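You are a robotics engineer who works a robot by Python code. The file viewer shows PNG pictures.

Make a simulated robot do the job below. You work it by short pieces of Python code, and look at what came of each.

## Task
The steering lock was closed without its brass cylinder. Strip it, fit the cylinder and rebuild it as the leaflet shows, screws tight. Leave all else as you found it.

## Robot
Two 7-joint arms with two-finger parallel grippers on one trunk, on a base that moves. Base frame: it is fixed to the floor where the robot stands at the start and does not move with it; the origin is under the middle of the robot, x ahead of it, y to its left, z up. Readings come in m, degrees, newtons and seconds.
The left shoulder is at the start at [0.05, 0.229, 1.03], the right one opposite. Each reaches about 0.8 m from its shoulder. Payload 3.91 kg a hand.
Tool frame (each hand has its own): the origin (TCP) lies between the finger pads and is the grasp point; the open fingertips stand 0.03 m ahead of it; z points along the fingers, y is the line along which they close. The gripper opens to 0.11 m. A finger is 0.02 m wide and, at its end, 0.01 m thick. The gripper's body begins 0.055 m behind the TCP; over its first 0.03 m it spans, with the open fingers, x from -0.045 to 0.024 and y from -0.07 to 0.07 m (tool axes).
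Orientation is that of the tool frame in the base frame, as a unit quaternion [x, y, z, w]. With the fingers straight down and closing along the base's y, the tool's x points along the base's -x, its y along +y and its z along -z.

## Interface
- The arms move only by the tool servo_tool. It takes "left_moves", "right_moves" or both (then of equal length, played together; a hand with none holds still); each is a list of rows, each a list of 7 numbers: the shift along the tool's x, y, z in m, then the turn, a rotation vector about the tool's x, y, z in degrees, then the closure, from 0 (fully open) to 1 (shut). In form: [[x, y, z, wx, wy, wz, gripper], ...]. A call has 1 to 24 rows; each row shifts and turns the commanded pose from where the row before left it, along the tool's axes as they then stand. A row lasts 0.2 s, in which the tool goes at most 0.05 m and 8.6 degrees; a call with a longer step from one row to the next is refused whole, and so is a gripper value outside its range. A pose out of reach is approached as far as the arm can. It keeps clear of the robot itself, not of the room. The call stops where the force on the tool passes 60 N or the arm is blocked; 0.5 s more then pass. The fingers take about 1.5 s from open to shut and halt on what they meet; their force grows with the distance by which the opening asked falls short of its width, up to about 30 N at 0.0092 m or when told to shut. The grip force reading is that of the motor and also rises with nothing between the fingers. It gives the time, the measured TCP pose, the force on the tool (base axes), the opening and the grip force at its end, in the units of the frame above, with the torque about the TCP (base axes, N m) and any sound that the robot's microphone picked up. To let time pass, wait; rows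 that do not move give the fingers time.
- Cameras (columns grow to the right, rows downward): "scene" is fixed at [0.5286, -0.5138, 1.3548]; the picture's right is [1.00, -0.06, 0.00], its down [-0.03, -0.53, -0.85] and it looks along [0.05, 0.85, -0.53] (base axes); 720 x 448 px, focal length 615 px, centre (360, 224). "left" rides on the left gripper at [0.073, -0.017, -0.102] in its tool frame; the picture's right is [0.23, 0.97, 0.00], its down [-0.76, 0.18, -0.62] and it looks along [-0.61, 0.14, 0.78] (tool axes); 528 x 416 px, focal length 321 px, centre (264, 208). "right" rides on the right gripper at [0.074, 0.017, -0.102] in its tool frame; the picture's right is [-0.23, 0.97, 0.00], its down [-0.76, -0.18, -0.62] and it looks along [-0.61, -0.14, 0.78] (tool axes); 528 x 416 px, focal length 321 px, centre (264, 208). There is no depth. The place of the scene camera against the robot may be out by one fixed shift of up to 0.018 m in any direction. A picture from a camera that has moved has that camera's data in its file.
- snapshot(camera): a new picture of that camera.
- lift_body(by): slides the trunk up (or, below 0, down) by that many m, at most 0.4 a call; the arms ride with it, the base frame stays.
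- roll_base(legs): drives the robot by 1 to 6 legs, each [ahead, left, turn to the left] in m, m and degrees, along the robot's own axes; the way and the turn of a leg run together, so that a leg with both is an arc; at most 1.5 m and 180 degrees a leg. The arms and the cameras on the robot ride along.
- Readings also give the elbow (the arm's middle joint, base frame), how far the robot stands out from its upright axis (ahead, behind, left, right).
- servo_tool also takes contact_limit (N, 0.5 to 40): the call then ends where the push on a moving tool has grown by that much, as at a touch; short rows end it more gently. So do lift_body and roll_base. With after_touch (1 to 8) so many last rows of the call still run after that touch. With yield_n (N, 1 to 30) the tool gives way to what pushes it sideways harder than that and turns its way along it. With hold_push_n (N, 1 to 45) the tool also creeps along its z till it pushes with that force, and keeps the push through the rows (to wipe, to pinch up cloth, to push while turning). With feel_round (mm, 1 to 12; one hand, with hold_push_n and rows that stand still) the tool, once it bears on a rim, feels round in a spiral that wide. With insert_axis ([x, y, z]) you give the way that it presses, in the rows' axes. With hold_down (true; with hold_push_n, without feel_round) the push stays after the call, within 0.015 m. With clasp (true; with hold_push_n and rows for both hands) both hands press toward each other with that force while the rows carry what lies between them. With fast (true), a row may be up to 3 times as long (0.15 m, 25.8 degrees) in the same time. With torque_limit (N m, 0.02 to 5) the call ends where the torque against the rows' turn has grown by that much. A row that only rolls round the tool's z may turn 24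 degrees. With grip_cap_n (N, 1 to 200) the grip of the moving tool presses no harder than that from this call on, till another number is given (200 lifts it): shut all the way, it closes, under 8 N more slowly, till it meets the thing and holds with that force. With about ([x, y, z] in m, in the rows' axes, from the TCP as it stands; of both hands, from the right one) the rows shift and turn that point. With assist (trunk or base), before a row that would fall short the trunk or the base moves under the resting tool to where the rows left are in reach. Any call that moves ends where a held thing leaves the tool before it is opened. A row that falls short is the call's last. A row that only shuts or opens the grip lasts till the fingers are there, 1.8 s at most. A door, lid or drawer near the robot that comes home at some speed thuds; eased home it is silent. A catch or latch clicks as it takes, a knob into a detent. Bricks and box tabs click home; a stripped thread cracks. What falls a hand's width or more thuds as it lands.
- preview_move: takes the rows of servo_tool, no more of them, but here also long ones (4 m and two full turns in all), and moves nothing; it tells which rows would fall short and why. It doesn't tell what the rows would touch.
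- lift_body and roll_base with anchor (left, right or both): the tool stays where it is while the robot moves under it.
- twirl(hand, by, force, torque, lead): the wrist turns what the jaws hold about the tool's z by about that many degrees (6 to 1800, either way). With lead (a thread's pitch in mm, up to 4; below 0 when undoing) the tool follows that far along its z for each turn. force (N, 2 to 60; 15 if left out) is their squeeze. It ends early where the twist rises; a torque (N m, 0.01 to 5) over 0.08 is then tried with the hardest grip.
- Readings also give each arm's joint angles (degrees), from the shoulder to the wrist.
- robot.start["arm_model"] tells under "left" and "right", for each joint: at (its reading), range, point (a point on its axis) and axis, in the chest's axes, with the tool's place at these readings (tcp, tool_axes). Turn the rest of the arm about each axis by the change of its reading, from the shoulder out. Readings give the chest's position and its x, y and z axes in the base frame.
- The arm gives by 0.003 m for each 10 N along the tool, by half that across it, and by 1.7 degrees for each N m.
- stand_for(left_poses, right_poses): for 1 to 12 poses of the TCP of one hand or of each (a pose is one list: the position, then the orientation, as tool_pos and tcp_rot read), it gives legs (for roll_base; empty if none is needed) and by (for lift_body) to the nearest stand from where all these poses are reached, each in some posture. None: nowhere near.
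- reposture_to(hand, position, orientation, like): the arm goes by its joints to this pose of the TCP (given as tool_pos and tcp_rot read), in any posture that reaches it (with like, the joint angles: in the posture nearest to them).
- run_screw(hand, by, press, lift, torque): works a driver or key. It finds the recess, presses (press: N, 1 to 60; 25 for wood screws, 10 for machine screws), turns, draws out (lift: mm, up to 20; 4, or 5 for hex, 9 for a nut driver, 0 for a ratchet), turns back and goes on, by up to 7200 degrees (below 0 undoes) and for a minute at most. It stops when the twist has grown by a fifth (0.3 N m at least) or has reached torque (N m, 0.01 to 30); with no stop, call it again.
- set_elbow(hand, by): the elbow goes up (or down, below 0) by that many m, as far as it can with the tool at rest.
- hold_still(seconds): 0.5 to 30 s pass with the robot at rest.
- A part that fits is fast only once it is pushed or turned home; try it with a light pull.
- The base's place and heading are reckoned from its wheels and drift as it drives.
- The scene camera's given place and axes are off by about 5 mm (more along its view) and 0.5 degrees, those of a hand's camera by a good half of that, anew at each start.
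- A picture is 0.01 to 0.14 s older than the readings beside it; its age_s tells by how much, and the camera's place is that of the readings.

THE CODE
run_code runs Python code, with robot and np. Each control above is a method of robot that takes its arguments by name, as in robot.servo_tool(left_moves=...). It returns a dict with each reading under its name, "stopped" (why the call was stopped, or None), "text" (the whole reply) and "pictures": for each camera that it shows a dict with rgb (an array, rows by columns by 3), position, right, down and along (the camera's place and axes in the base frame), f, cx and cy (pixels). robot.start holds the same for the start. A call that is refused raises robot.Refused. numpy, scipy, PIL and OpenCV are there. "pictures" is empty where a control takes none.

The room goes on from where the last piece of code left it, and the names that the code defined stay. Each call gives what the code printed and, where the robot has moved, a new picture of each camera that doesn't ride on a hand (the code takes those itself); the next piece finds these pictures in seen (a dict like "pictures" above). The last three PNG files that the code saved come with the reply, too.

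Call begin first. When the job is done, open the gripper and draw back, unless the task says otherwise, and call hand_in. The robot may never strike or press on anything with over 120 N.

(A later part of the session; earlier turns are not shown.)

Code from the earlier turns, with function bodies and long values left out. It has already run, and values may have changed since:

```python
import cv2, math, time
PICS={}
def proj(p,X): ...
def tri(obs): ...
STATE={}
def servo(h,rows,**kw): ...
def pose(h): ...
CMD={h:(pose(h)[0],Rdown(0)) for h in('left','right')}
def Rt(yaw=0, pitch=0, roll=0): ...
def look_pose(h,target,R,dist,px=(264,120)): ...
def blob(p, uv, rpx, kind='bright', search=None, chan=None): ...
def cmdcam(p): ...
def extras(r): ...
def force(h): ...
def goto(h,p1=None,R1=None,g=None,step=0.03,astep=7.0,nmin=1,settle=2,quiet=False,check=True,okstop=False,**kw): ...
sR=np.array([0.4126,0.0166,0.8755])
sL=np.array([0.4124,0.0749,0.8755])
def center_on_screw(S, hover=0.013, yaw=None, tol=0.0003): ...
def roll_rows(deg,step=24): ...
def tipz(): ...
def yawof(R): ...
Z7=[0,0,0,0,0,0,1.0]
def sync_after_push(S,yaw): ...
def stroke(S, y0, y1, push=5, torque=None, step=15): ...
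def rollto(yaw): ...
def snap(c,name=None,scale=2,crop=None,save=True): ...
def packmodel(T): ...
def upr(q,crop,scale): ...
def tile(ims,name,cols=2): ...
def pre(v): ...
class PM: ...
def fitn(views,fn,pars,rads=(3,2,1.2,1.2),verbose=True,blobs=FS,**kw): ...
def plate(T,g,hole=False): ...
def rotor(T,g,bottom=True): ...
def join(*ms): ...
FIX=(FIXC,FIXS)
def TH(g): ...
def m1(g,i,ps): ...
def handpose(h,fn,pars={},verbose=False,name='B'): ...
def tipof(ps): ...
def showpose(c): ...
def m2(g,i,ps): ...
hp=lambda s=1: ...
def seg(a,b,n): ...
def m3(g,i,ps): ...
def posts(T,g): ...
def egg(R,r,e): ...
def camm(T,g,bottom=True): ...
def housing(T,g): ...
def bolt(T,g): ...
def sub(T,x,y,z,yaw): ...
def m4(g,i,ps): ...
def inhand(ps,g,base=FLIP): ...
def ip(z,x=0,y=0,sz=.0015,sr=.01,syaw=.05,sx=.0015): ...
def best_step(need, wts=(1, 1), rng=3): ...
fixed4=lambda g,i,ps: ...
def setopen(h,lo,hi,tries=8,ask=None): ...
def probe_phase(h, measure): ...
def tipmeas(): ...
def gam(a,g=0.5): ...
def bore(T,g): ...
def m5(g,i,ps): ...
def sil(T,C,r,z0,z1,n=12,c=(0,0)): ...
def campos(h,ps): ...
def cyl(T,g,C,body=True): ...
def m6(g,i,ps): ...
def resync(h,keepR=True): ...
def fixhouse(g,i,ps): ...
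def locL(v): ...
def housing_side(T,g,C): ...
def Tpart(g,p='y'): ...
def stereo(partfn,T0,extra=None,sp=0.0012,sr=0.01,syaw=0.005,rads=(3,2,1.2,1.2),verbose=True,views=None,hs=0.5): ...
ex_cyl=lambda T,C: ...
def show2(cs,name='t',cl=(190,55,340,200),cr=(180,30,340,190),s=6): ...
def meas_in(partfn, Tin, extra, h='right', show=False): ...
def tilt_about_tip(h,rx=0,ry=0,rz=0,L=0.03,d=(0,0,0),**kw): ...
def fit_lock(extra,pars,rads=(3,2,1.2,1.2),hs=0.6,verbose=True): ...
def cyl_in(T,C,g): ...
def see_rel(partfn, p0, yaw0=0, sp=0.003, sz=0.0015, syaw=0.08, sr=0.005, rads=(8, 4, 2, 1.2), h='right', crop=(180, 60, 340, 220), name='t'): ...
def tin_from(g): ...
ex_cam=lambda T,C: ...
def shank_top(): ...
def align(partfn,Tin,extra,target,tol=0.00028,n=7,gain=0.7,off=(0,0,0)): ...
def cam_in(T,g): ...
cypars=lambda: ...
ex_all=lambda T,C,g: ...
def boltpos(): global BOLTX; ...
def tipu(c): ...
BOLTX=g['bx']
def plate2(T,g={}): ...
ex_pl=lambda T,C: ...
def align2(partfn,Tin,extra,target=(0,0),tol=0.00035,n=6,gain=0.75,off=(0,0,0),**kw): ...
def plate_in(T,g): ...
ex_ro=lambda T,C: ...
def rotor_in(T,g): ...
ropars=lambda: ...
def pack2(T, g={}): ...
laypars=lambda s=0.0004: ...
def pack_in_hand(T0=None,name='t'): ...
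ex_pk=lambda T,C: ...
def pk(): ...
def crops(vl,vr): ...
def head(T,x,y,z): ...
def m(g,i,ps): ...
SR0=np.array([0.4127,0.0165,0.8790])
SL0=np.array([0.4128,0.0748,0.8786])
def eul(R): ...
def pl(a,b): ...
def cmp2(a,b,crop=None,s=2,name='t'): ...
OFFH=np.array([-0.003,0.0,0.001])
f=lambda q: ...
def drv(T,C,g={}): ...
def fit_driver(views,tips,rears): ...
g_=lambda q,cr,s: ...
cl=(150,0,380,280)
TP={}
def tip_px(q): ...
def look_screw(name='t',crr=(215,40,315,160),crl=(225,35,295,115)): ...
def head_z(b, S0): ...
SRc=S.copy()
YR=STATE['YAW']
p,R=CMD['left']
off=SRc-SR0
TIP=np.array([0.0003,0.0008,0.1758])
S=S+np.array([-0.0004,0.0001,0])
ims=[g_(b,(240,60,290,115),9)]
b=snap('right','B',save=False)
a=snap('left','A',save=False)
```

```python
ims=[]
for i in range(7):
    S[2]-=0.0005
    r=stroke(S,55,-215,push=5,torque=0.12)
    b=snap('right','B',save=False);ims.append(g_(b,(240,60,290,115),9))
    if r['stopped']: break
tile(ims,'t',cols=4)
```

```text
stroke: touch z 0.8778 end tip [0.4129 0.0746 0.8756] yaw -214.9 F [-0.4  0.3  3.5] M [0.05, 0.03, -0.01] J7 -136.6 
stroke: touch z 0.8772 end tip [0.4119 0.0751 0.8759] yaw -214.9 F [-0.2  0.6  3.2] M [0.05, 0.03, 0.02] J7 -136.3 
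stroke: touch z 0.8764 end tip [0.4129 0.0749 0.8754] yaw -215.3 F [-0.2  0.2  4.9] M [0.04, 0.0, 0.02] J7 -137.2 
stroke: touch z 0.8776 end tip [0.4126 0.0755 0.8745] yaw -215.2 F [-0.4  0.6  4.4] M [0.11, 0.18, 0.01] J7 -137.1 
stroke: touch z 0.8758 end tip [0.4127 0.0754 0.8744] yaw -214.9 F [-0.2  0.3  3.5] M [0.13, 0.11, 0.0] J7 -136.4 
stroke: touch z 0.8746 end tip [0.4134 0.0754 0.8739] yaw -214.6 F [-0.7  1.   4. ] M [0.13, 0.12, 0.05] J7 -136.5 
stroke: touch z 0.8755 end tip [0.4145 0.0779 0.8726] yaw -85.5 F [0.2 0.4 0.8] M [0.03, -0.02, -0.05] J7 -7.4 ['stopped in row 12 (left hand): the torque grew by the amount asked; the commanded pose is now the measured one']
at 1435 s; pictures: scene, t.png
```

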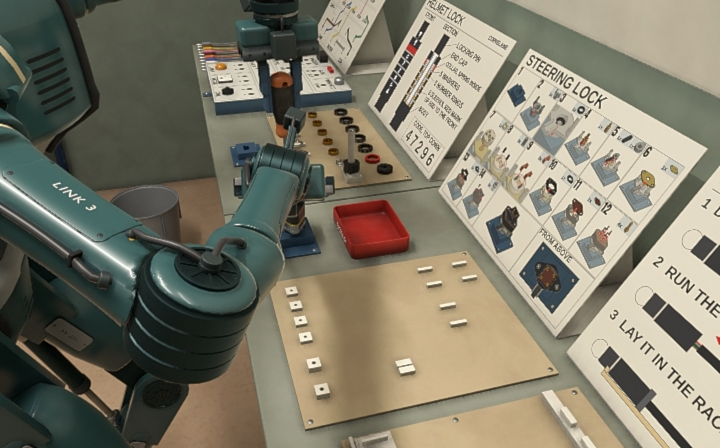

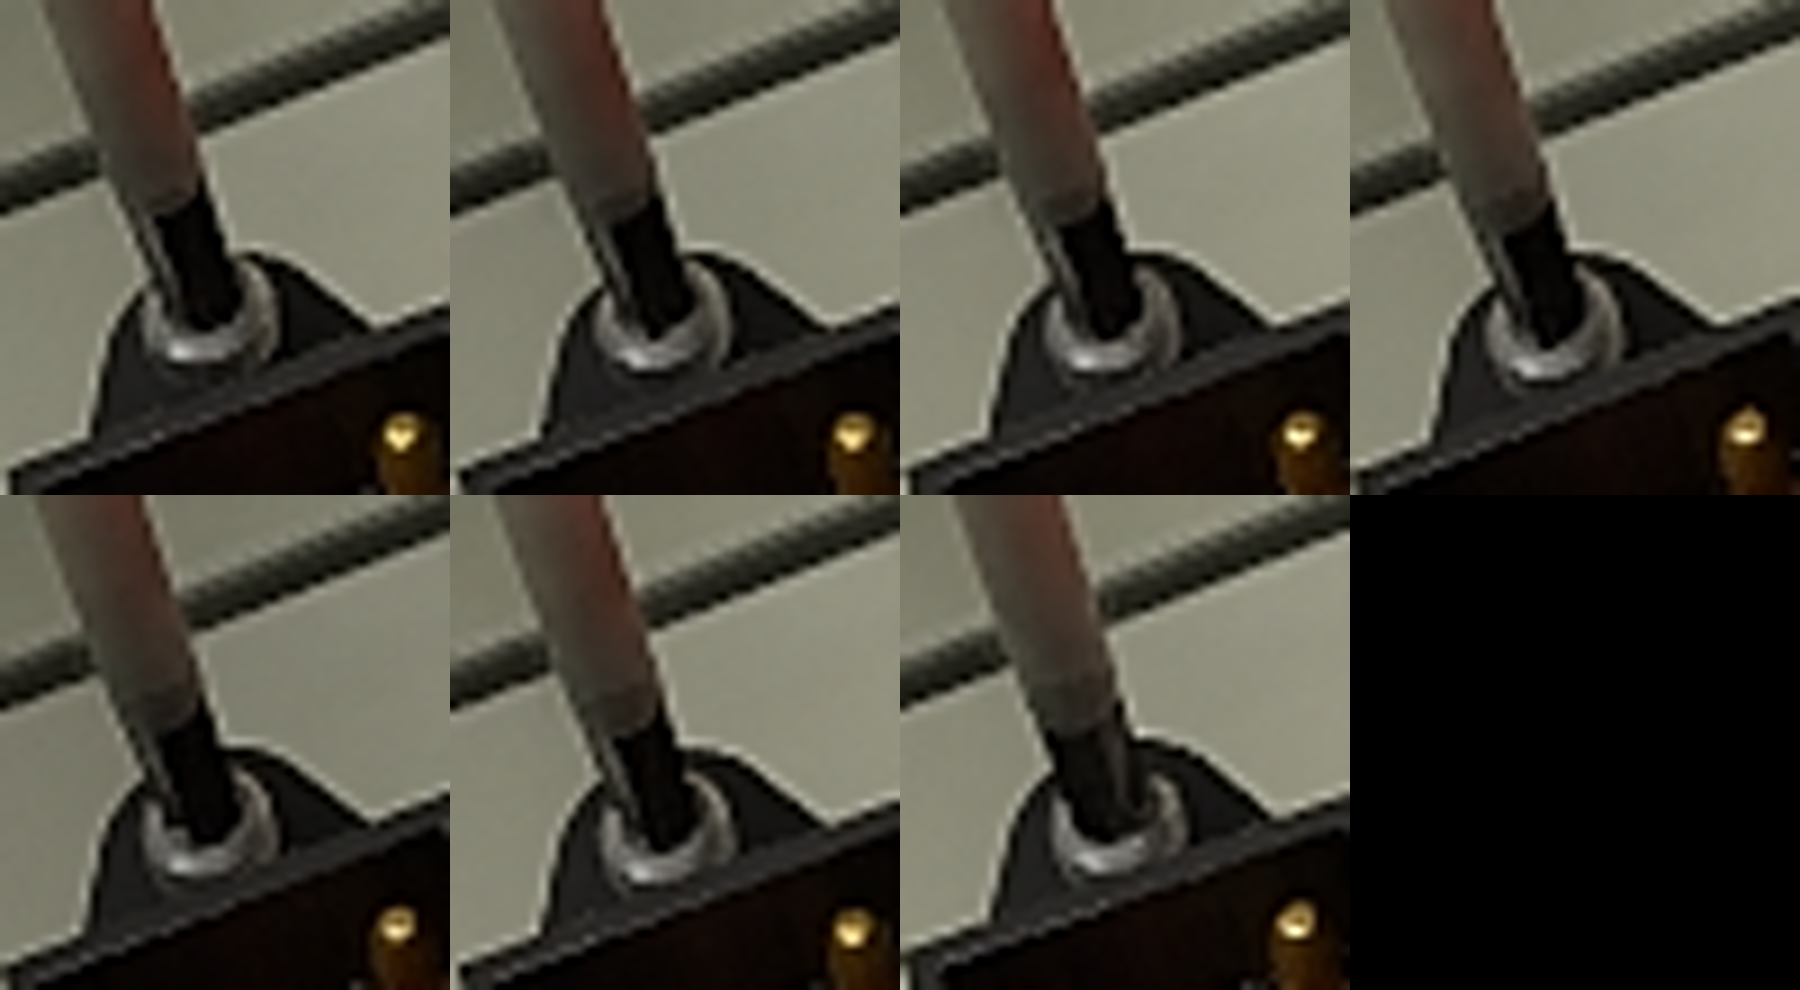

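```python
def tighten(S,target=0.36,push=10,step=2.0,nmax=30):
    r=servo('left',[Z7]*8,hold_push_n=push,about=list(TIP));m0=r['left_moment'][2]
    print('F',force('left').round(1),'M',r['left_moment'],'tip',tipz())
    for i in range(nmax):
        r=servo('left',roll_rows(step,step)+[Z7]*3,hold_push_n=push,about=list(TIP),torque_limit=0.3)
        STATE['YAW']-=step;ym=yawof(pose('left')[1])
        print('cmd %.1f yaw %.1f'%(STATE['YAW'],ym),'F',force('left').round(1),'M',r['left_moment'],'z %.4f'%tipz()[2],'open',r['left_opening'],extras(r) or '')
        if r['stopped'] or abs(r['left_moment'][2])>=target or np.linalg.norm((tipz()-S)[:2])>0.006: break
    return r
r=tighten(S,nmax=12)
b=snap('right','B',save=False);a=snap('left','A',save=False)
tile([g_(b,(240,60,290,115),12),g_(a,(235,45,285,100),12)],'t',cols=2)
```

```text
F [-0.1  0.2  8.4] M [0.11, 0.02, 0.02] tip [0.4145 0.0784 0.8726]
cmd -87.5 yaw -87.3 F [-0.7  0.6  9. ] M [0.05, 0.07, 0.02] z 0.8741 open 0.0328 
cmd -89.5 yaw -89.5 F [-0.8  0.7  9. ] M [0.13, 0.04, 0.06] z 0.8741 open 0.0328 
cmd -91.5 yaw -91.3 F [-1.   0.7  9. ] M [0.09, 0.09, 0.13] z 0.8740 open 0.0328 
cmd -93.5 yaw -93.2 F [-0.6  1.   9. ] M [0.1, 0.08, 0.11] z 0.8741 open 0.0328 
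cmd -95.5 yaw -95.5 F [-0.2  0.4  8.8] M [0.07, 0.04, 0.16] z 0.8746 open 0.0328 
cmd -97.5 yaw -97.3 F [-0.2  0.6  9.2] M [0.05, 0.02, 0.15] z 0.8746 open 0.0328 
cmd -99.5 yaw -99.4 F [-0.3  0.4  9.2] M [0.06, 0.09, 0.15] z 0.8728 open 0.0328 
cmd -101.5 yaw -100.9 F [-0.7  0.4  9.3] M [0.05, 0.12, 0.15] z 0.8728 open 0.0328 
cmd -103.5 yaw -103.2 F [-0.4  0.5  8.9] M [0.08, 0.05, 0.11] z 0.8728 open 0.0328 
cmd -105.5 yaw -105.0 F [-0.4  0.6  9.5] M [0.07, 0.1, 0.13] z 0.8728 open 0.0328 
cmd -107.5 yaw -107.2 F [-0.3  0.4  8.7] M [0.07, 0.08, 0.13] z 0.8728 open 0.0328 
cmd -109.5 yaw -109.3 F [-0.3  0.1  9.3] M [0.06, 0.07, 0.17] z 0.8728 open 0.0328
at 1449 s; pictures: scene, t.png
```

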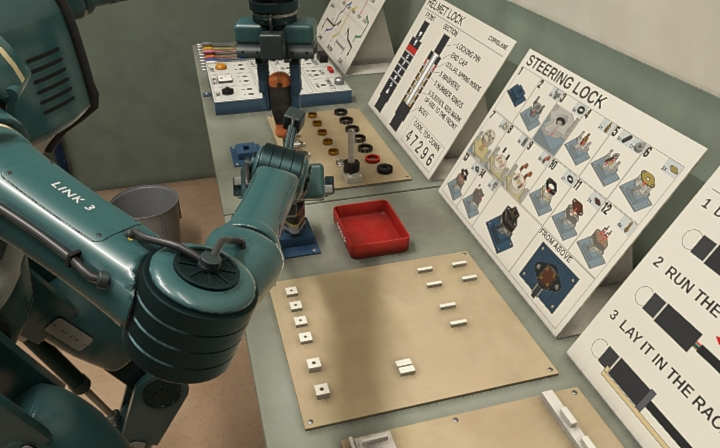

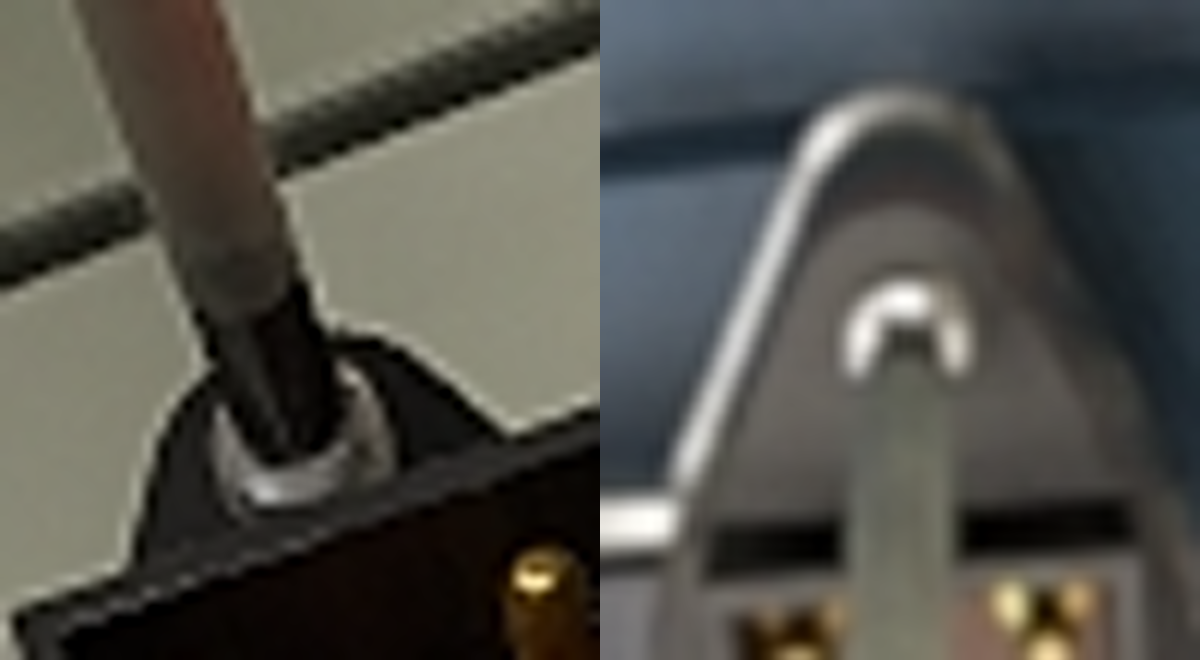

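```python
tile([g_(TP[-90][1],cl,2.5),g_(a,cl,2.5),g_(TP[-90][1],cl,2.5)//2+g_(a,cl,2.5)//2],'t',cols=3)
print(r['text'][:900])
```

```text
time_s: 1448.7
left_tool_pos: [0.4604, 0.38, 1.0486]
left_tcp_rot: [0.749, 0.662, 0.007, 0.002]
left_force: [-0.7, 0.4, 10.9]
left_mean force: [-0.3, 0.03, 9.34]
left_moment: [0.06, 0.07, 0.17]
left_opening: 0.0328
left_gripper_force: 30.3
left_joint angles: [91.6, 28.5, -78.7, 106.3, 94.2, -101.1, -30.9]
left_elbow: [0.323, 0.6389, 1.1795]
right_tool_pos: [0.4642, 0.2992, 0.9231]
right_tcp_rot: [0.615, 0.639, 0.318, -0.334]
right_force: [0.5, -0.1, 0.2]
right_mean force: [-0.26, 0.31, 0.3]
right_moment: [0.04, 0.02, 0.01]
right_opening: 0.1102
right_gripper_force: 0.0
right_joint angles: [64.1, 45.0, -86.4, 116.1, -98.8, 31.0, -17.0]
right_elbow: [0.4221, -0.1494, 1.0631]
left joints allow a turn about the tool's z of: [140.0, -200.0]
trunk travel left (down, up): [-0.387, 0.116]
robot x, y, heading: [0.0753, 0.2183, 12.1]
stands out: [0.472, 0.295, 0.42, 0.494]
chest position: [0.0747,
at 1449 s; pictures: t.png
```

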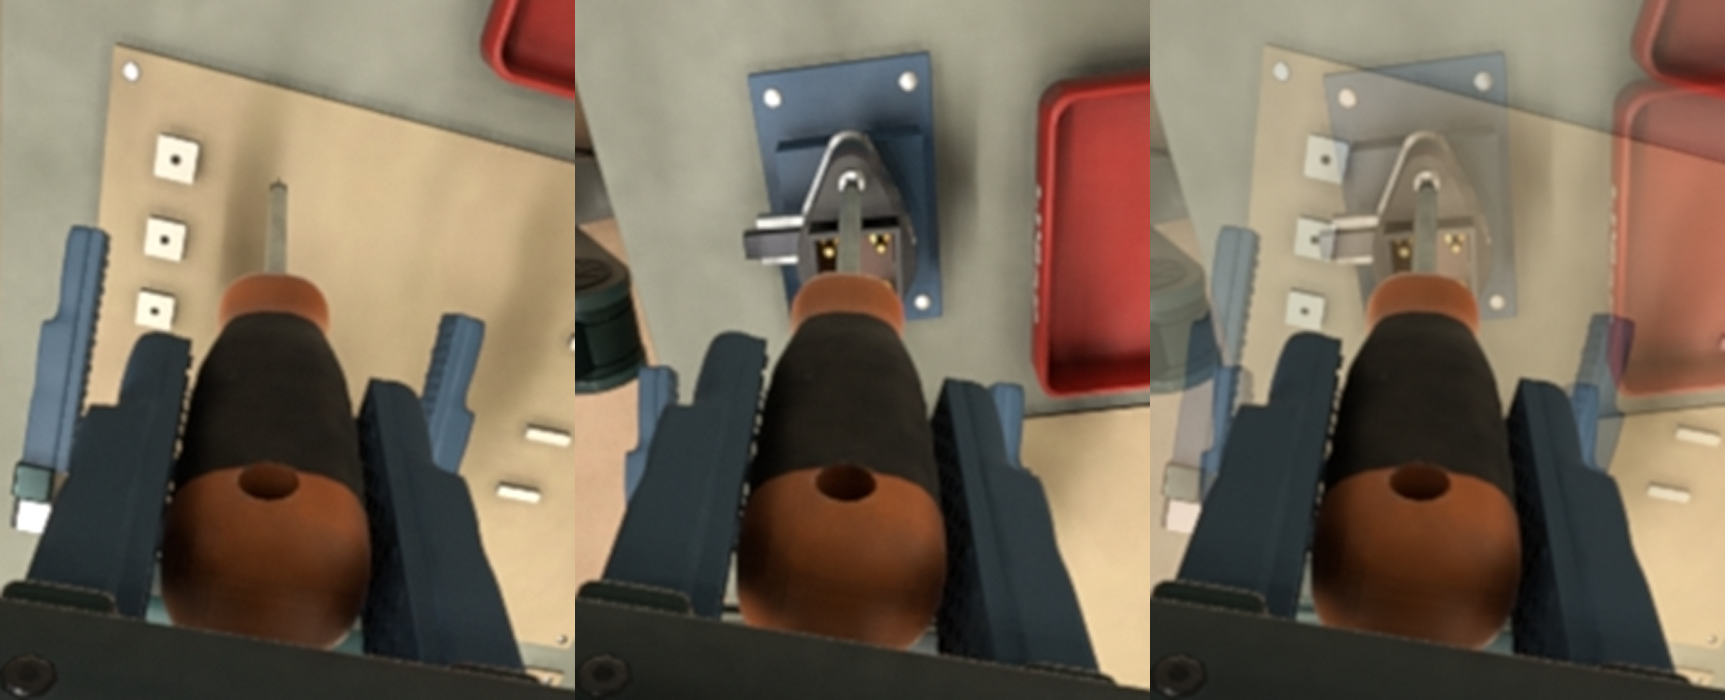

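```python
def tighten(S,target=0.33,push=10,step=5.0,nmax=30):
    pk_=0
    for i in range(nmax):
        if STATE['YAW']-step<-218: print('end of roll');break
        r=servo('left',roll_rows(step,step)+[Z7]*3,hold_push_n=push,about=list(TIP),torque_limit=0.3)
        STATE['YAW']-=step;ym=yawof(pose('left')[1]);mz=r['left_moment'][2]
        print('cmd %.1f yaw %.1f'%(STATE['YAW'],ym),'F',force('left').round(1),'M',r['left_moment'],'z %.4f'%tipz()[2],'open',r['left_opening'],extras(r) or '')
        if r['stopped'] or extras(r) or mz>=target or mz<pk_-0.09 or np.linalg.norm((tipz()-S)[:2])>0.006: break
        pk_=max(pk_,mz)
    return r
r=tighten(S,nmax=10)
```

```text
cmd -114.5 yaw -114.4 F [-0.8  0.7  9. ] M [0.08, 0.07, 0.11] z 0.8728 open 0.0328 
cmd -119.5 yaw -119.0 F [-0.4  0.7  8.4] M [0.09, 0.08, 0.17] z 0.8730 open 0.0328 
cmd -124.5 yaw -124.1 F [-0.4  0.6  8.6] M [0.1, 0.11, 0.17] z 0.8730 open 0.0328 
cmd -129.5 yaw -129.0 F [-1.   0.5  9.6] M [0.06, 0.13, 0.18] z 0.8730 open 0.0328 
cmd -134.5 yaw -133.9 F [-0.8  0.2  9.3] M [0.0, 0.12, 0.19] z 0.8730 open 0.0328 
cmd -139.5 yaw -139.3 F [-0.9  0.   9.1] M [-0.02, 0.09, 0.22] z 0.8733 open 0.0328 
cmd -144.5 yaw -144.1 F [-0.6  0.2  9.6] M [0.01, 0.12, 0.21] z 0.8735 open 0.0328 
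cmd -149.5 yaw -149.3 F [-0.7  0.3  9.3] M [-0.04, 0.07, 0.2] z 0.8735 open 0.0328 
cmd -154.5 yaw -154.0 F [-0.6  0.2  8.9] M [-0.02, 0.12, 0.21] z 0.8735 open 0.0328 
cmd -159.5 yaw -159.1 F [-0.8 -0.3  9.1] M [-0.06, 0.12, 0.23] z 0.8736 open 0.0328
at 1459 s; pictures: scene
```

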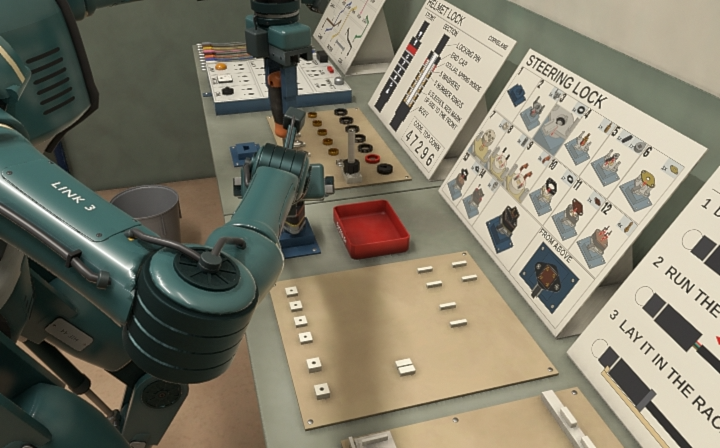

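```python
r=tighten(S,target=0.36,push=12,nmax=12)
b=snap('right','B',save=False);a=snap('left','A',save=False)
tile([g_(b,(240,60,290,115),12),g_(a,(235,45,285,100),12)],'t',cols=2)
```

```text
cmd -164.5 yaw -163.8 F [-0.8 -0.3 10.7] M [-0.05, 0.12, 0.27] z 0.8742 open 0.0328 
cmd -169.5 yaw -168.8 F [-0.8  0.  10.6] M [-0.05, 0.09, 0.28] z 0.8742 open 0.0328 
cmd -174.5 yaw -174.1 F [-0.7  0.1 11.2] M [-0.07, 0.09, 0.3] z 0.8733 open 0.0328 
cmd -179.5 yaw -178.6 F [-0.8  0.2 11.3] M [0.0, 0.13, 0.28] z 0.8731 open 0.0328 
cmd -184.5 yaw 175.9 F [-1.1 -0.1 11.3] M [-0.03, 0.09, 0.34] z 0.8731 open 0.0328 
cmd -189.5 yaw 170.9 F [-1.2 -0.1 11.4] M [-0.05, 0.21, 0.3] z 0.8736 open 0.0328 
cmd -194.5 yaw 166.1 F [-1.3 -0.1 11.3] M [0.03, 0.12, 0.32] z 0.8738 open 0.0328 
cmd -199.5 yaw 161.0 F [-0.9 -0.1 11.2] M [-0.06, 0.12, 0.32] z 0.8735 open 0.0328 
cmd -204.5 yaw 156.3 F [-1.2  0.  10.9] M [-0.05, 0.16, 0.33] z 0.8738 open 0.0328 
cmd -209.5 yaw 151.2 F [-1.1 -0.1 11.2] M [-0.02, 0.14, 0.41] z 0.8738 open 0.0328
at 1469 s; pictures: scene, t.png
```

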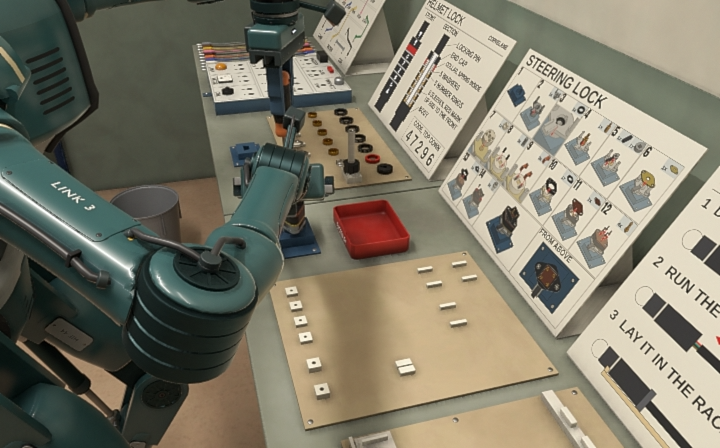

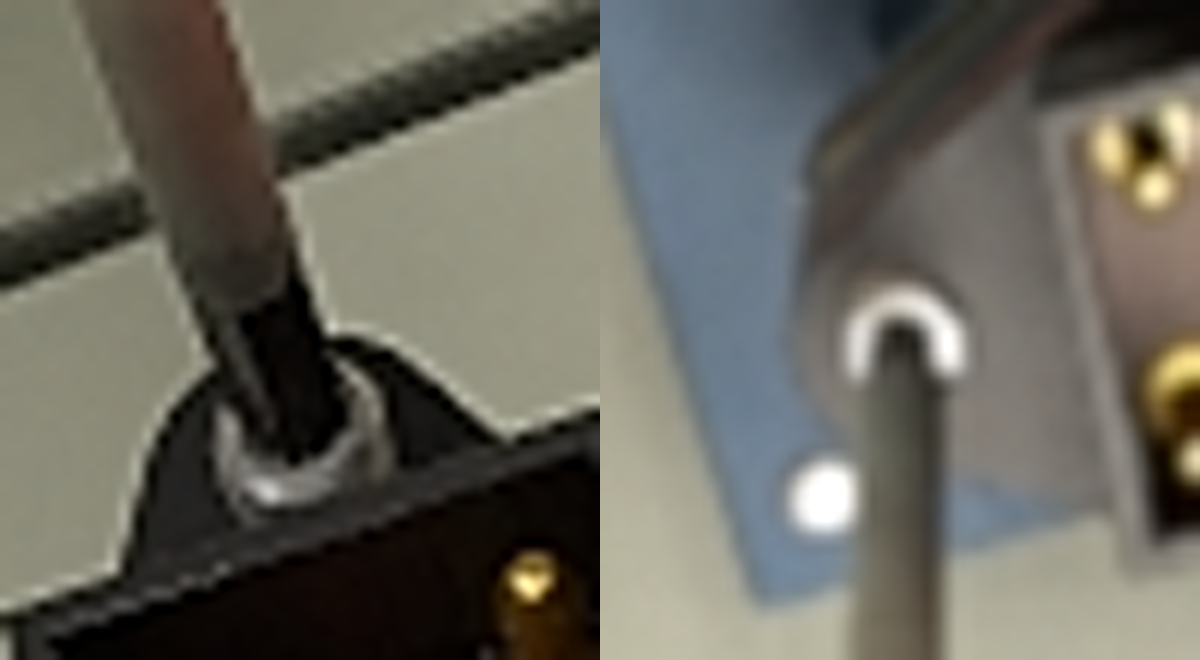

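```python
print([servo('left',[Z7]*3)['left_moment'][2] for i in range(5)])
def unload(S):
    r=servo('left',roll_rows(-2,2)+[Z7]*2,about=list(TIP));STATE['YAW']+=2;print('M',r['left_moment'],'F',force('left').round(1))
    r=servo('left',[[0,0,-0.001,0,0,0,1.0]]*4+[Z7]*2);print('M',r['left_moment'],'F',force('left').round(1))
    r=servo('left',[[0,0,-0.002,0,0,0,1.0]]*4+[Z7]*2);print('M',r['left_moment'],'F',force('left').round(1))
    sync_after_push(S,STATE['YAW'])
unload(S);SLc=S.copy()
p,R=CMD['left'];goto('left',p+[0,0,0.026],R,step=0.008)
rollto(-90)
goto('right',look_pose('right',sR,Rt(-90,-70),0.185,px=(264,110))+OFFH,Rt(-90,-70),astep=5,step=0.02,settle=3,quiet=True)
S=SRc.copy();S[2]=0.8755
goto('left',np.r_[S[:2],0.907]-Rt(-90)@TIP,Rt(-90),step=0.015,quiet=True)
print('YR',YR)
rollto(YR+180+3)
S=center_on_screw(S,hover=0.015)
S=center_on_screw(S,hover=0.015)
goto('left',S+[0,0,0.003]-CMD['left'][1]@TIP,step=0.003,settle=3,contact_limit=2)
a,b=look_screw(crr=(230,70,300,140),crl=(235,45,285,95))
```

```text
[0.34, 0.33, 0.32, 0.29, 0.31]
M [-0.01, 0.08, 0.01] F [-0.6 -0.3 10. ]
M [-0.09, 0.03, 0.04] F [-0.3 -0.3  4.5]
M [-0.05, -0.04, -0.02] F [-0.3 -0.2 -0.5]
left at [0.4132 0.0774 1.0813] err [ 0.1  2.4 -0.5] deg [ 0.02 -0.62 -0.07] F [ 0.4 -0.2 -0.3] open 0.0328 gf 30.2 J [96.2, 28.6, -80.4, 105.1, 98.1, -100.6, -129.9] 
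YR -168.0746343170035
head [0.4097 0.0157 0.8755] shift [-2.19  0.24  0.  ] area 1.3
head [0.409  0.0153 0.8755] shift [-0.68 -0.35  0.  ] area 1.33
left at [0.4084 0.0167 1.0531] err [-1.   2.  -1.2] deg [ 0.12 -0.34 -0.17] F [-0.  -0.1 -0.6] open 0.0328 gf 29.9 J [104.9, 18.6, -94.4, 99.8, 103.6, -88.1, 95.2]
at 1487 s; pictures: scene, t.png
```

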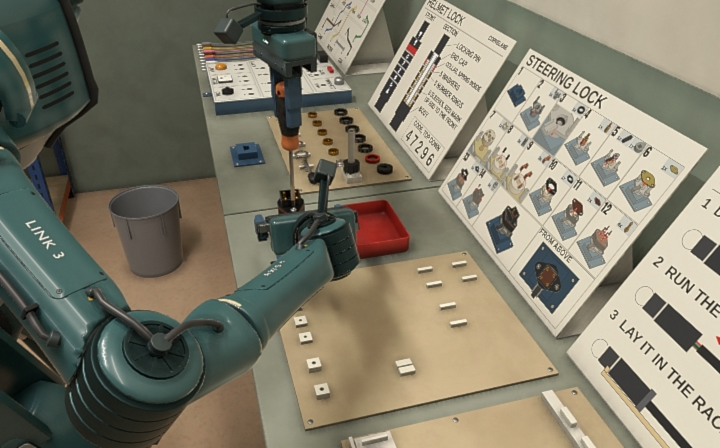

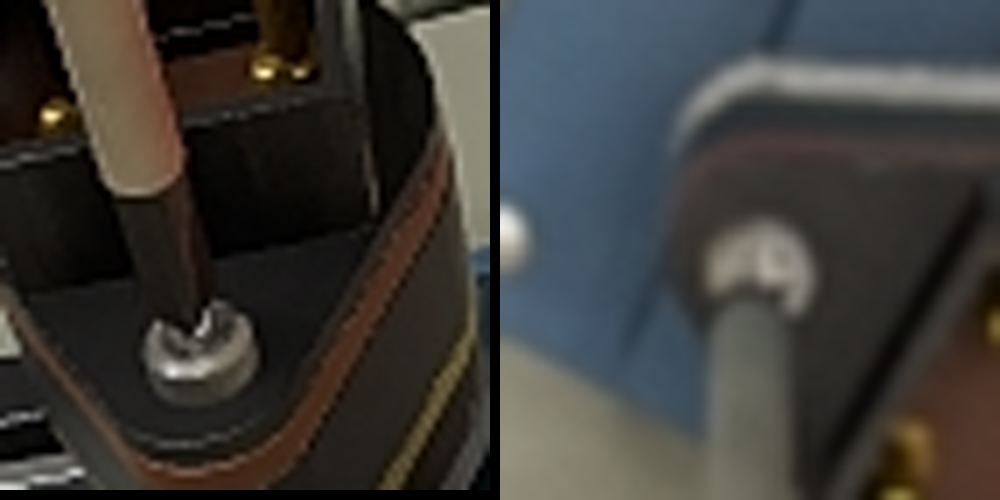

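```python
S=S+np.array([0.0001,0.0005,0]);R=CMD['left'][1]
goto('left',S+[0,0,0.003]-R@TIP,R,settle=2,quiet=True)
r=goto('left',S+[0,0,-0.006]-R@TIP,R,step=0.001,contact_limit=2.5,okstop=True,settle=0)
assert r['stopped']
r=servo('left',[Z7]*8,hold_push_n=10,about=list(TIP));print(force('left').round(1),tipz())
r=tighten(S,target=0.34,push=12,nmax=14)
a,b=look_screw(crr=(230,70,300,140),crl=(235,45,285,95))
```

```text
left at [0.4079 0.0169 1.0488] err [-1.7  1.7  3.5] deg [ 0.12 -0.34 -0.3 ] F [-0.8 -0.5  0.6] open 0.0327 gf 30.9 J [105.2, 18.6, -95.6, 100.2, 103.6, -86.9, 95.2] ['stopped in row 8 (left hand): the force on the tool changed ']
[-0.2  0.6  8.2] [0.4086 0.0172 0.8728]
cmd 9.9 yaw 9.9 F [-0.5  0.  11.3] M [0.07, 0.08, 0.02] z 0.8728 open 0.0327 
cmd 4.9 yaw 5.2 F [-0.4 -0.1 11.6] M [0.02, 0.1, 0.14] z 0.8735 open 0.0327 
cmd -0.1 yaw 0.4 F [-0.1 -0.2 10.3] M [0.06, -0.02, 0.1] z 0.8738 open 0.0327 
cmd -5.1 yaw -4.7 F [-0.4  0.4 11.2] M [0.04, 0.0, 0.13] z 0.8738 open 0.0327 
cmd -10.1 yaw -9.9 F [-0.1 -0.1 11.3] M [0.08, 0.03, 0.17] z 0.8732 open 0.0327 
cmd -15.1 yaw -14.8 F [-0.1  0.2 11.4] M [0.09, 0.05, 0.16] z 0.8729 open 0.0327 
cmd -20.1 yaw -19.7 F [-0.1  0.7 11.5] M [0.08, 0.07, 0.19] z 0.8729 open 0.0327 
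cmd -25.1 yaw -24.7 F [-0.1 -0.  11.2] M [0.09, 0.0, 0.16] z 0.8729 open 0.0327 
cmd -30.1 yaw -29.8 F [ 0.   0.3 11.2] M [-0.02, 0.03, 0.17] z 0.8729 open 0.0327 
cmd -35.1 yaw -34.7 F [ 0.4  0.1 11. ] M [0.01, 0.03, 0.17] z 0.8729 open 0.0327 
cmd -40.1 yaw -39.6 F [-0.2  0.3 11.7] M [0.17, 0.02, 0.15] z 0.8729 open 0.0327 
cmd -45.1 yaw -44.7 F [ 0.   0.2 11.1] M [0.1, -0.02, 0.2] z 0.8729 open 0.0327 
cmd -50.1 yaw -49.7 F [ 0.2  0.4 10.4] M [0.13, 0.03, 0.21] z 0.8728 open 0.0327 
cmd -55.1 yaw -54.4 F [-0.2  0.1 11.3] M [0.03, -0.1, 0.2] z 0.8741 open 0.0327
at 1506 s; pictures: scene, t.png
```

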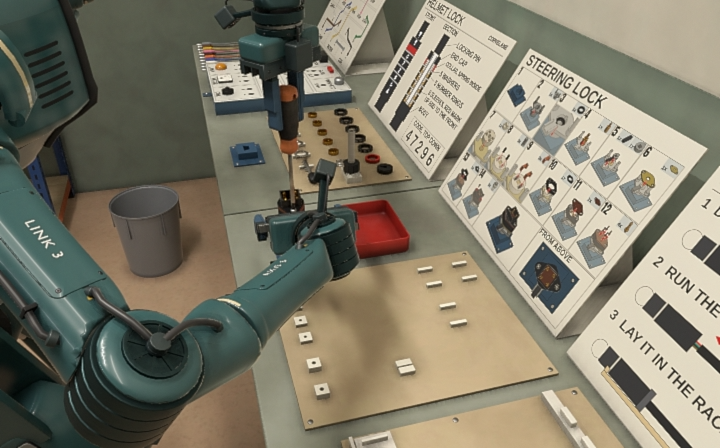

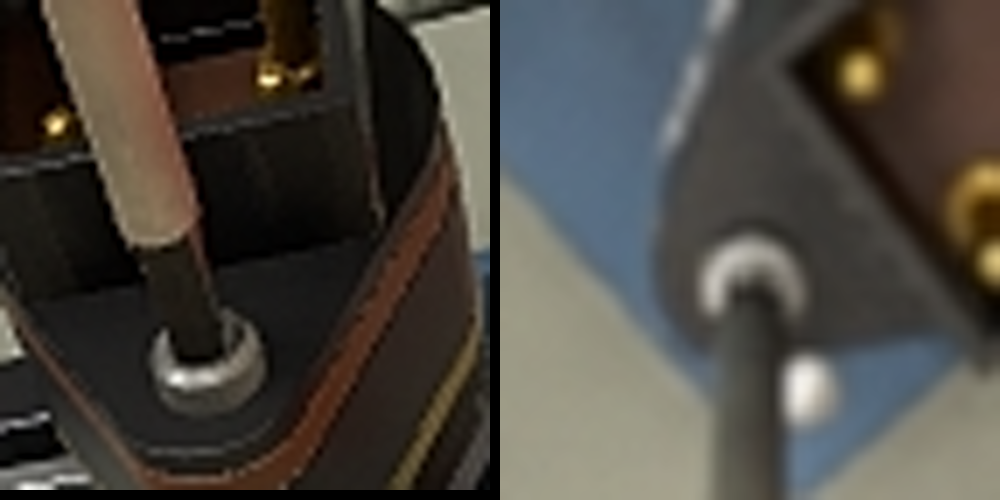

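```python
def tighten2(S,target=0.35,push=12,step=5.0,nmax=30):
    ms=[]
    for i in range(nmax):
        if STATE['YAW']-step<-218: print('end of roll');break
        r=servo('left',roll_rows(step,step)+[Z7]*3,hold_push_n=push,about=list(TIP),torque_limit=0.3)
        STATE['YAW']-=step;mz=r['left_moment'][2];ms.append(mz)
        print('cmd %.1f'%STATE['YAW'],'F',force('left').round(1),'M',r['left_moment'],'z %.4f'%tipz()[2],extras(r) or '')
        if r['stopped'] or extras(r) or (len(ms)>2 and np.mean(ms[-3:])>=target) or mz>target+0.1 or mz<max(ms)-0.11 or np.linalg.norm((tipz()-S)[:2])>0.006: break
    print('held',[servo('left',[Z7]*2)['left_moment'][2] for i in range(6)])
    return r
r=tighten2(S,nmax=22)
a,b=look_screw(crr=(230,70,300,140),crl=(235,45,285,95))
```

```text
cmd -60.1 F [-0.4  0.4 11.2] M [0.11, -0.07, 0.25] z 0.8741 
cmd -65.1 F [-0.3  0.5 10.9] M [0.09, 0.06, 0.24] z 0.8726 
cmd -70.1 F [ 0.4  0.  11.4] M [0.11, -0.09, 0.27] z 0.8723 
cmd -75.1 F [ 0.3  0.6 10.8] M [0.09, -0.01, 0.24] z 0.8740 
cmd -80.1 F [ 0.2  0.6 10.5] M [0.07, -0.08, 0.26] z 0.8739 
cmd -85.1 F [-0.   0.4 10.7] M [0.08, 0.01, 0.28] z 0.8732 
cmd -90.1 F [ 0.   0.5 10.9] M [0.1, -0.03, 0.32] z 0.8727 
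cmd -95.1 F [ 0.4  0.6 11.5] M [0.06, -0.08, 0.29] z 0.8728 
cmd -100.1 F [-0.   0.2 11.1] M [0.03, 0.01, 0.3] z 0.8736 
cmd -105.1 F [-0.2  0.4 11.2] M [0.02, -0.02, 0.33] z 0.8728 
cmd -110.1 F [-0.1  0.6 11.4] M [-0.03, -0.01, 0.35] z 0.8733 
cmd -115.1 F [ 0.1  0.2 11.5] M [0.06, -0.03, 0.4] z 0.8743 
held [0.36, 0.34, 0.32, 0.33, 0.31, 0.29]
at 1522 s; pictures: scene, t.png
```

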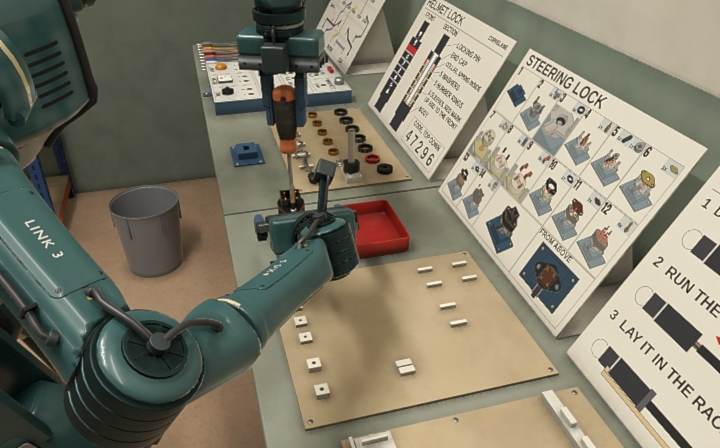

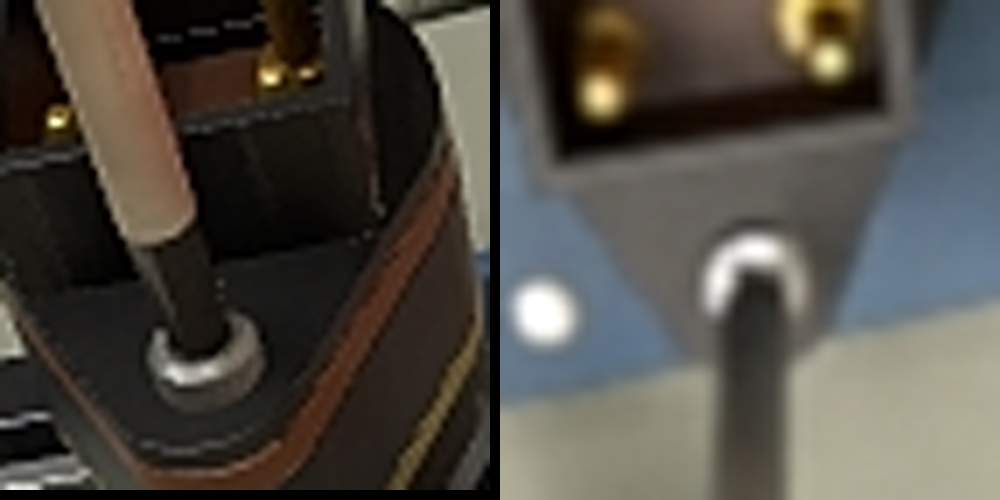

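```python
unload(S);SRc=S.copy();YR=STATE['YAW']
p,R=CMD['left'];goto('left',p+[0,0,0.05],R,step=0.01,quiet=True)
rollto(-90)
goto('left',[0.42,0.24,1.12],Rt(-90),step=0.02,quiet=True)
for i in range(17):
    q=PICS['cal%d'%i];print(i,q['cam'],q['cmd'][0].round(4),eul(q['cmd'][1]))
for k in('ta','B0','K0'): q=PICS[k];print(k,q['cam'],q['cmd'][0].round(4),eul(q['cmd'][1]))
ims=[]
for i in range(17):
    c=cmdcam(PICS['cal%d'%i]);u,v_=proj(c,np.array([0.4125,0.046,0.868])).astype(int);u=int(np.clip(u,70,458));v_=int(np.clip(v_,55,361))
    ims.append(g_(c,(u-70,v_-55,u+70,v_+55),2.3))
tile(ims,'t',cols=6)
```

```text
M [-0.02, -0.04, 0.01] F [ 0.2  0.4 10.5]
M [-0.04, -0.12, -0.03] F [0.4 0.1 2.8]
M [0.02, 0.02, 0.01] F [ 0.1  0.  -0.4]
0 right [0.416 0.044 0.96 ] yaw -0.0 z(0.00 0.00 -1.00)
1 right [0.446 0.044 0.96 ] yaw -0.0 z(0.00 0.00 -1.00)
2 right [0.446 0.014 0.96 ] yaw -0.0 z(0.00 0.00 -1.00)
3 right [0.416 0.014 0.96 ] yaw -0.0 z(0.00 0.00 -1.00)
4 right [0.416 0.044 0.96 ] yaw -0.0 z(0.00 0.00 -1.00)
5 right [0.416 0.044 0.935] yaw -0.0 z(0.00 0.00 -1.00)
6 right [0.416 0.044 1.   ] yaw -0.0 z(0.00 0.00 -1.00)
7 right [0.416 0.03  0.95 ] yaw 45.0 z(0.00 0.00 -1.00)
8 right [0.416 0.03  0.95 ] yaw -0.0 z(0.00 0.00 -1.00)
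9 right [0.416 0.03  0.95 ] yaw -45.0 z(0.00 0.00 -1.00)
10 right [0.416 0.03  0.95 ] yaw -90.0 z(0.00 0.00 -1.00)
11 right [0.416 0.03  0.95 ] yaw -135.0 z(0.00 0.00 -1.00)
12 right [0.416 0.03  0.95 ] yaw -180.0 z(0.00 0.00 -1.00)
13 right [0.416 0.03  0.96 ] yaw -90.0 z(-0.00 0.26 -0.97)
14 right [0.416 0.03  0.96 ] yaw -0.0 z(0.00 0.26 -0.97)
15 right [0.39 0.03 0.96] yaw -0.0 z(0.34 0.00 -0.94)
16 right [0.416 0.044 0.96 ] yaw -0.0 z(0.00 0.00 -1.00)
ta right [ 0.44  -0.16   0.845] yaw -0.0 z(0.00 0.00 -1.00)
B0 right [ 0.4124 -0.0507  0.8926] yaw -90.0 z(-0.00 0.94 -0.34)
K0 right [0.416  0.0442 0.96  ] yaw -0.0 z(0.00 0.00 -1.00)
scaled by 0.9834368530020704
at 1531 s; pictures: scene, t.png
```

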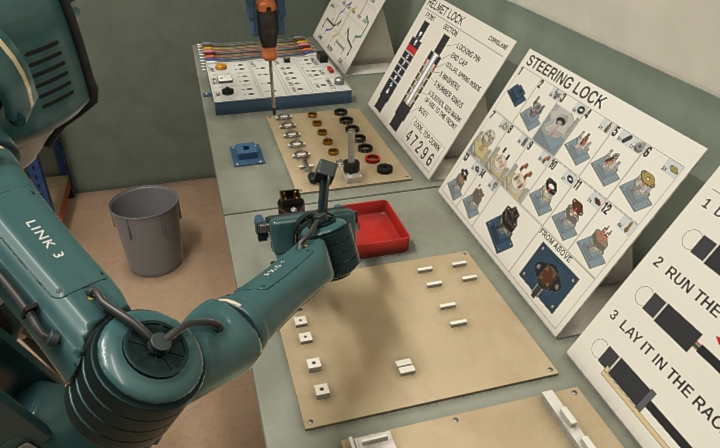

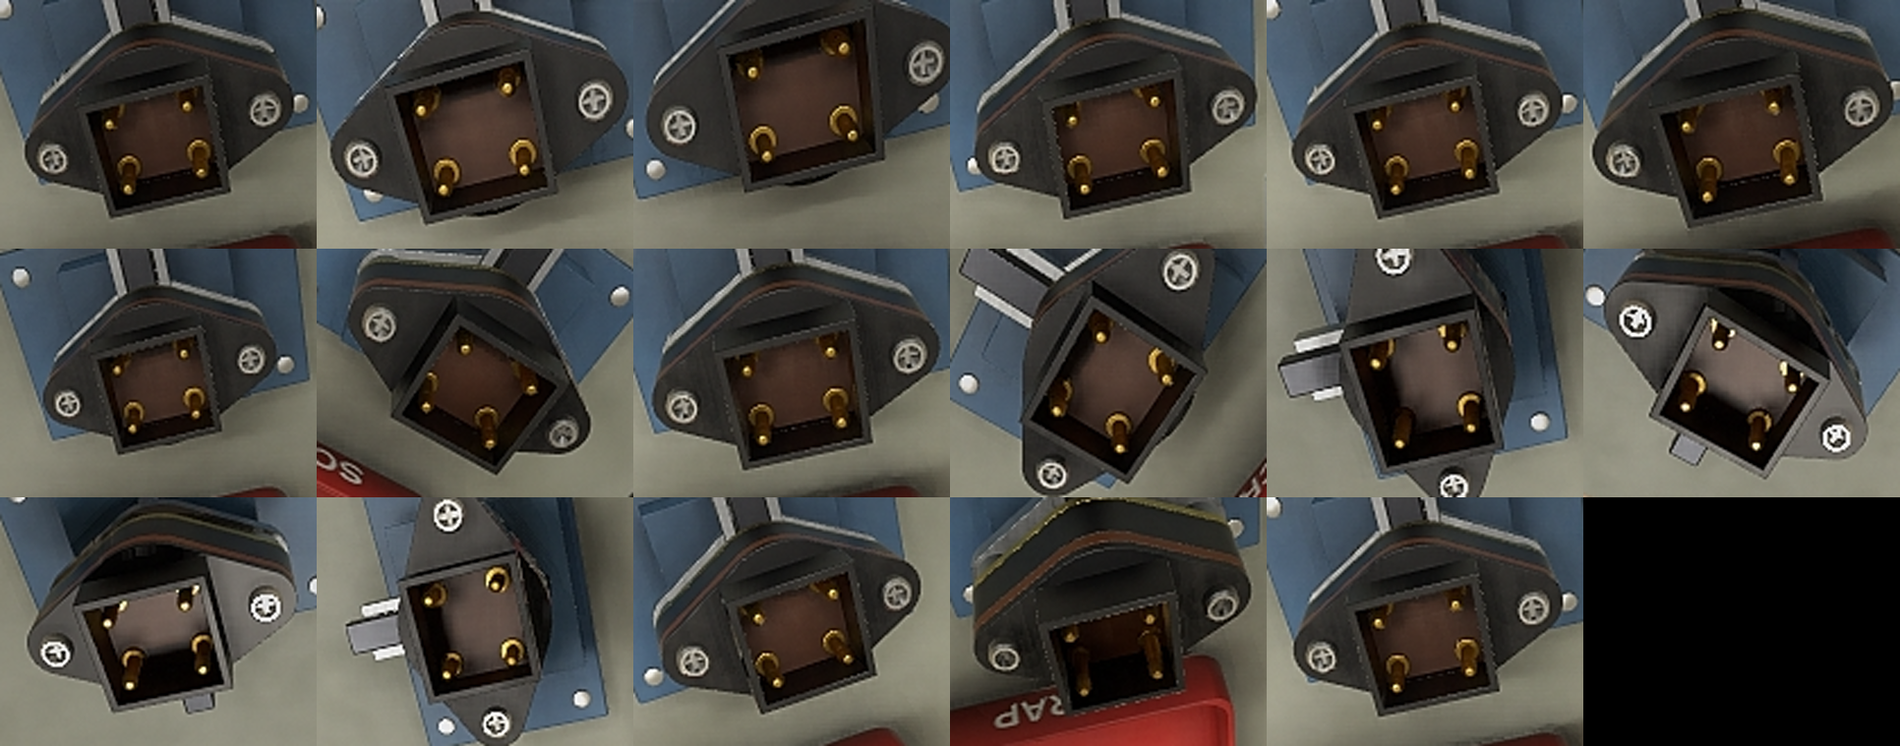

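```python
now={'B0':snap('right','N_B0',save=False)}
goto('right',[0.414,-0.03,0.96],Rt(-90,-15),astep=5,step=0.02,quiet=True)
for i in(13,10,12,11,9,8,15):
    q=PICS['cal%d'%i]
    goto('right',q['cmd'][0]+[-0.0035,0.001,0],q['cmd'][1],settle=4,quiet=True);now['cal%d'%i]=snap('right','N%d'%i,save=False)
goto('right',[0.4125,0.031,0.96],Rt(-45),quiet=True)
def lockstate(views):
    vs=[]
    for q in views: q=dict(q);q['w']=q.get('w') or 0.11;q['cmd']=q['meas'];vs.append(pre(q))
    def mm(g,i,ps):
        T=TH(g);P=sub(T,g['kx'],g['ky'],g['kz'],g['kyaw'])
        return join(FIX,housing(T,{}),([],plate_in(T,{})[1]),packmodel(P),bolt(T,dict(bx=g['bx'],by=g['by'])))
    g,cs=fitn(vs,mm,dict(**hp(1),kx=(0,.0005),ky=(0,.0005),kz=(0,.0005),kyaw=(0,.01),bx=(BOLTX,.001),by=(0,.0005)),verbose=False)
    print({k:round(np.degrees(v) if 'yaw' in k or k[-2:] in('rx','ry') else v*1e3,2) for k,v in g.items()})
    P=sub(TH(g),g['kx'],g['ky'],g['kz'],g['kyaw'])
    for nm,sg in(('R',-1),('L',1)):
        Sc=P[0]+P[1]@[0,sg*0.029,0.0255];obs=[]
        for c in cs:
            w=(Sc-c['position'])@c['along'];bb=blob(c,proj(c,Sc),0.0042*320.8/w,'screw',4)
            if bb: obs.append((c,*bb[0]))
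        X,e=tri(obs);print(nm,len(obs),(P[1].T@(X-P[0])*1e3).round(2),np.abs(e).mean().round(2))
    return g,cs
ks=['cal13','cal10','cal12','cal11','cal9','cal8','cal15']
g0,cs0=lockstate([PICS[k] for k in ks]);g1,cs1=lockstate([now[k] for k in ks])
def around(c,X,w,h,s):
    uv=proj(c,np.array(X));M=np.array([[s,0,w*s/2-(uv[0]-.5)*s],[0,s,h*s/2-(uv[1]-.5)*s]]);return cv2.warpAffine(np.ascontiguousarray(c['rgb']),M,(int(w*s),int(h*s)),flags=cv2.INTER_CUBIC)
tile([around(cc[i],[0.4125,0.046,0.866],150,130,4.2) for cc in(cs0,cs1) for i in(0,2,6)],'t',cols=3)
```

```text
right at [0.4163 0.0337 0.9508] err [3.8 2.7 0.8] deg [-0.43  0.23  0.44] F [ 0.1 -0.1  0.2] open 0.1102 gf 0.1 J [91.9, 9.1, -97.8, 92.0, -88.1, 82.9, 37.3] 
right at [0.4162 0.0332 0.951 ] err [3.7 2.2 1. ] deg [-0.09  0.31  0.03] F [ 0.1 -0.1  0.2] open 0.1102 gf 0.0 J [90.7, 9.3, -97.4, 92.0, -89.3, 82.9, -52.4] 
right at [0.4166 0.0332 0.9509] err [4.1 2.2 0.9] deg [-0.32  0.26  0.32] F [ 0.  -0.1  0.2] open 0.1102 gf 0.1 J [90.4, 9.3, -97.1, 91.9, -89.6, 83.3, -97.7] 
right at [0.3905 0.0326 0.962 ] err [4.  1.6 2. ] deg [0.07 0.54 0.28] F [-0.3 -0.2  0. ] open 0.1102 gf 0.0 J [96.3, 9.6, -101.2, 110.3, -107.0, 82.1, -77.1] 
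right at [0.4166 0.0338 0.9617] err [4.1 2.8 1.7] deg [-0.24  0.52 -0.08] F [-0.2 -0.1 -0.1] open 0.1102 gf 0.1 J [90.3, 9.5, -93.7, 91.9, -89.3, 86.7, -52.6] 
{'hx': np.float64(412.61), 'hy': np.float64(45.71), 'hz': np.float64(848.48), 'hyaw': np.float64(0.1), 'hrx': np.float64(0.1), 'hry': np.float64(0.09), 'kx': np.float64(-0.03), 'ky': np.float64(-0.06), 'kz': np.float64(0.46), 'kyaw': np.float64(0.23), 'bx': np.float64(-43.66), 'by': np.float64(-0.68)}
R 7 [ -0.15 -29.09  24.8 ] 0.2
L 7 [ 0.03 29.12 24.71] 0.24
{'hx': np.float64(412.78), 'hy': np.float64(45.84), 'hz': np.float64(848.71), 'hyaw': np.float64(-1.6), 'hrx': np.float64(-0.02), 'hry': np.float64(-0.48), 'kx': np.float64(0.02), 'ky': np.float64(-0.11), 'kz': np.float64(0.21), 'kyaw': np.float64(-0.61), 'bx': np.float64(-43.56), 'by': np.float64(-0.62)}
R 7 [  0.49 -28.94  24.69] 0.24
L 7 [ 0.23 29.24 24.67] 0.26
at 1552 s; pictures: scene, t.png
```

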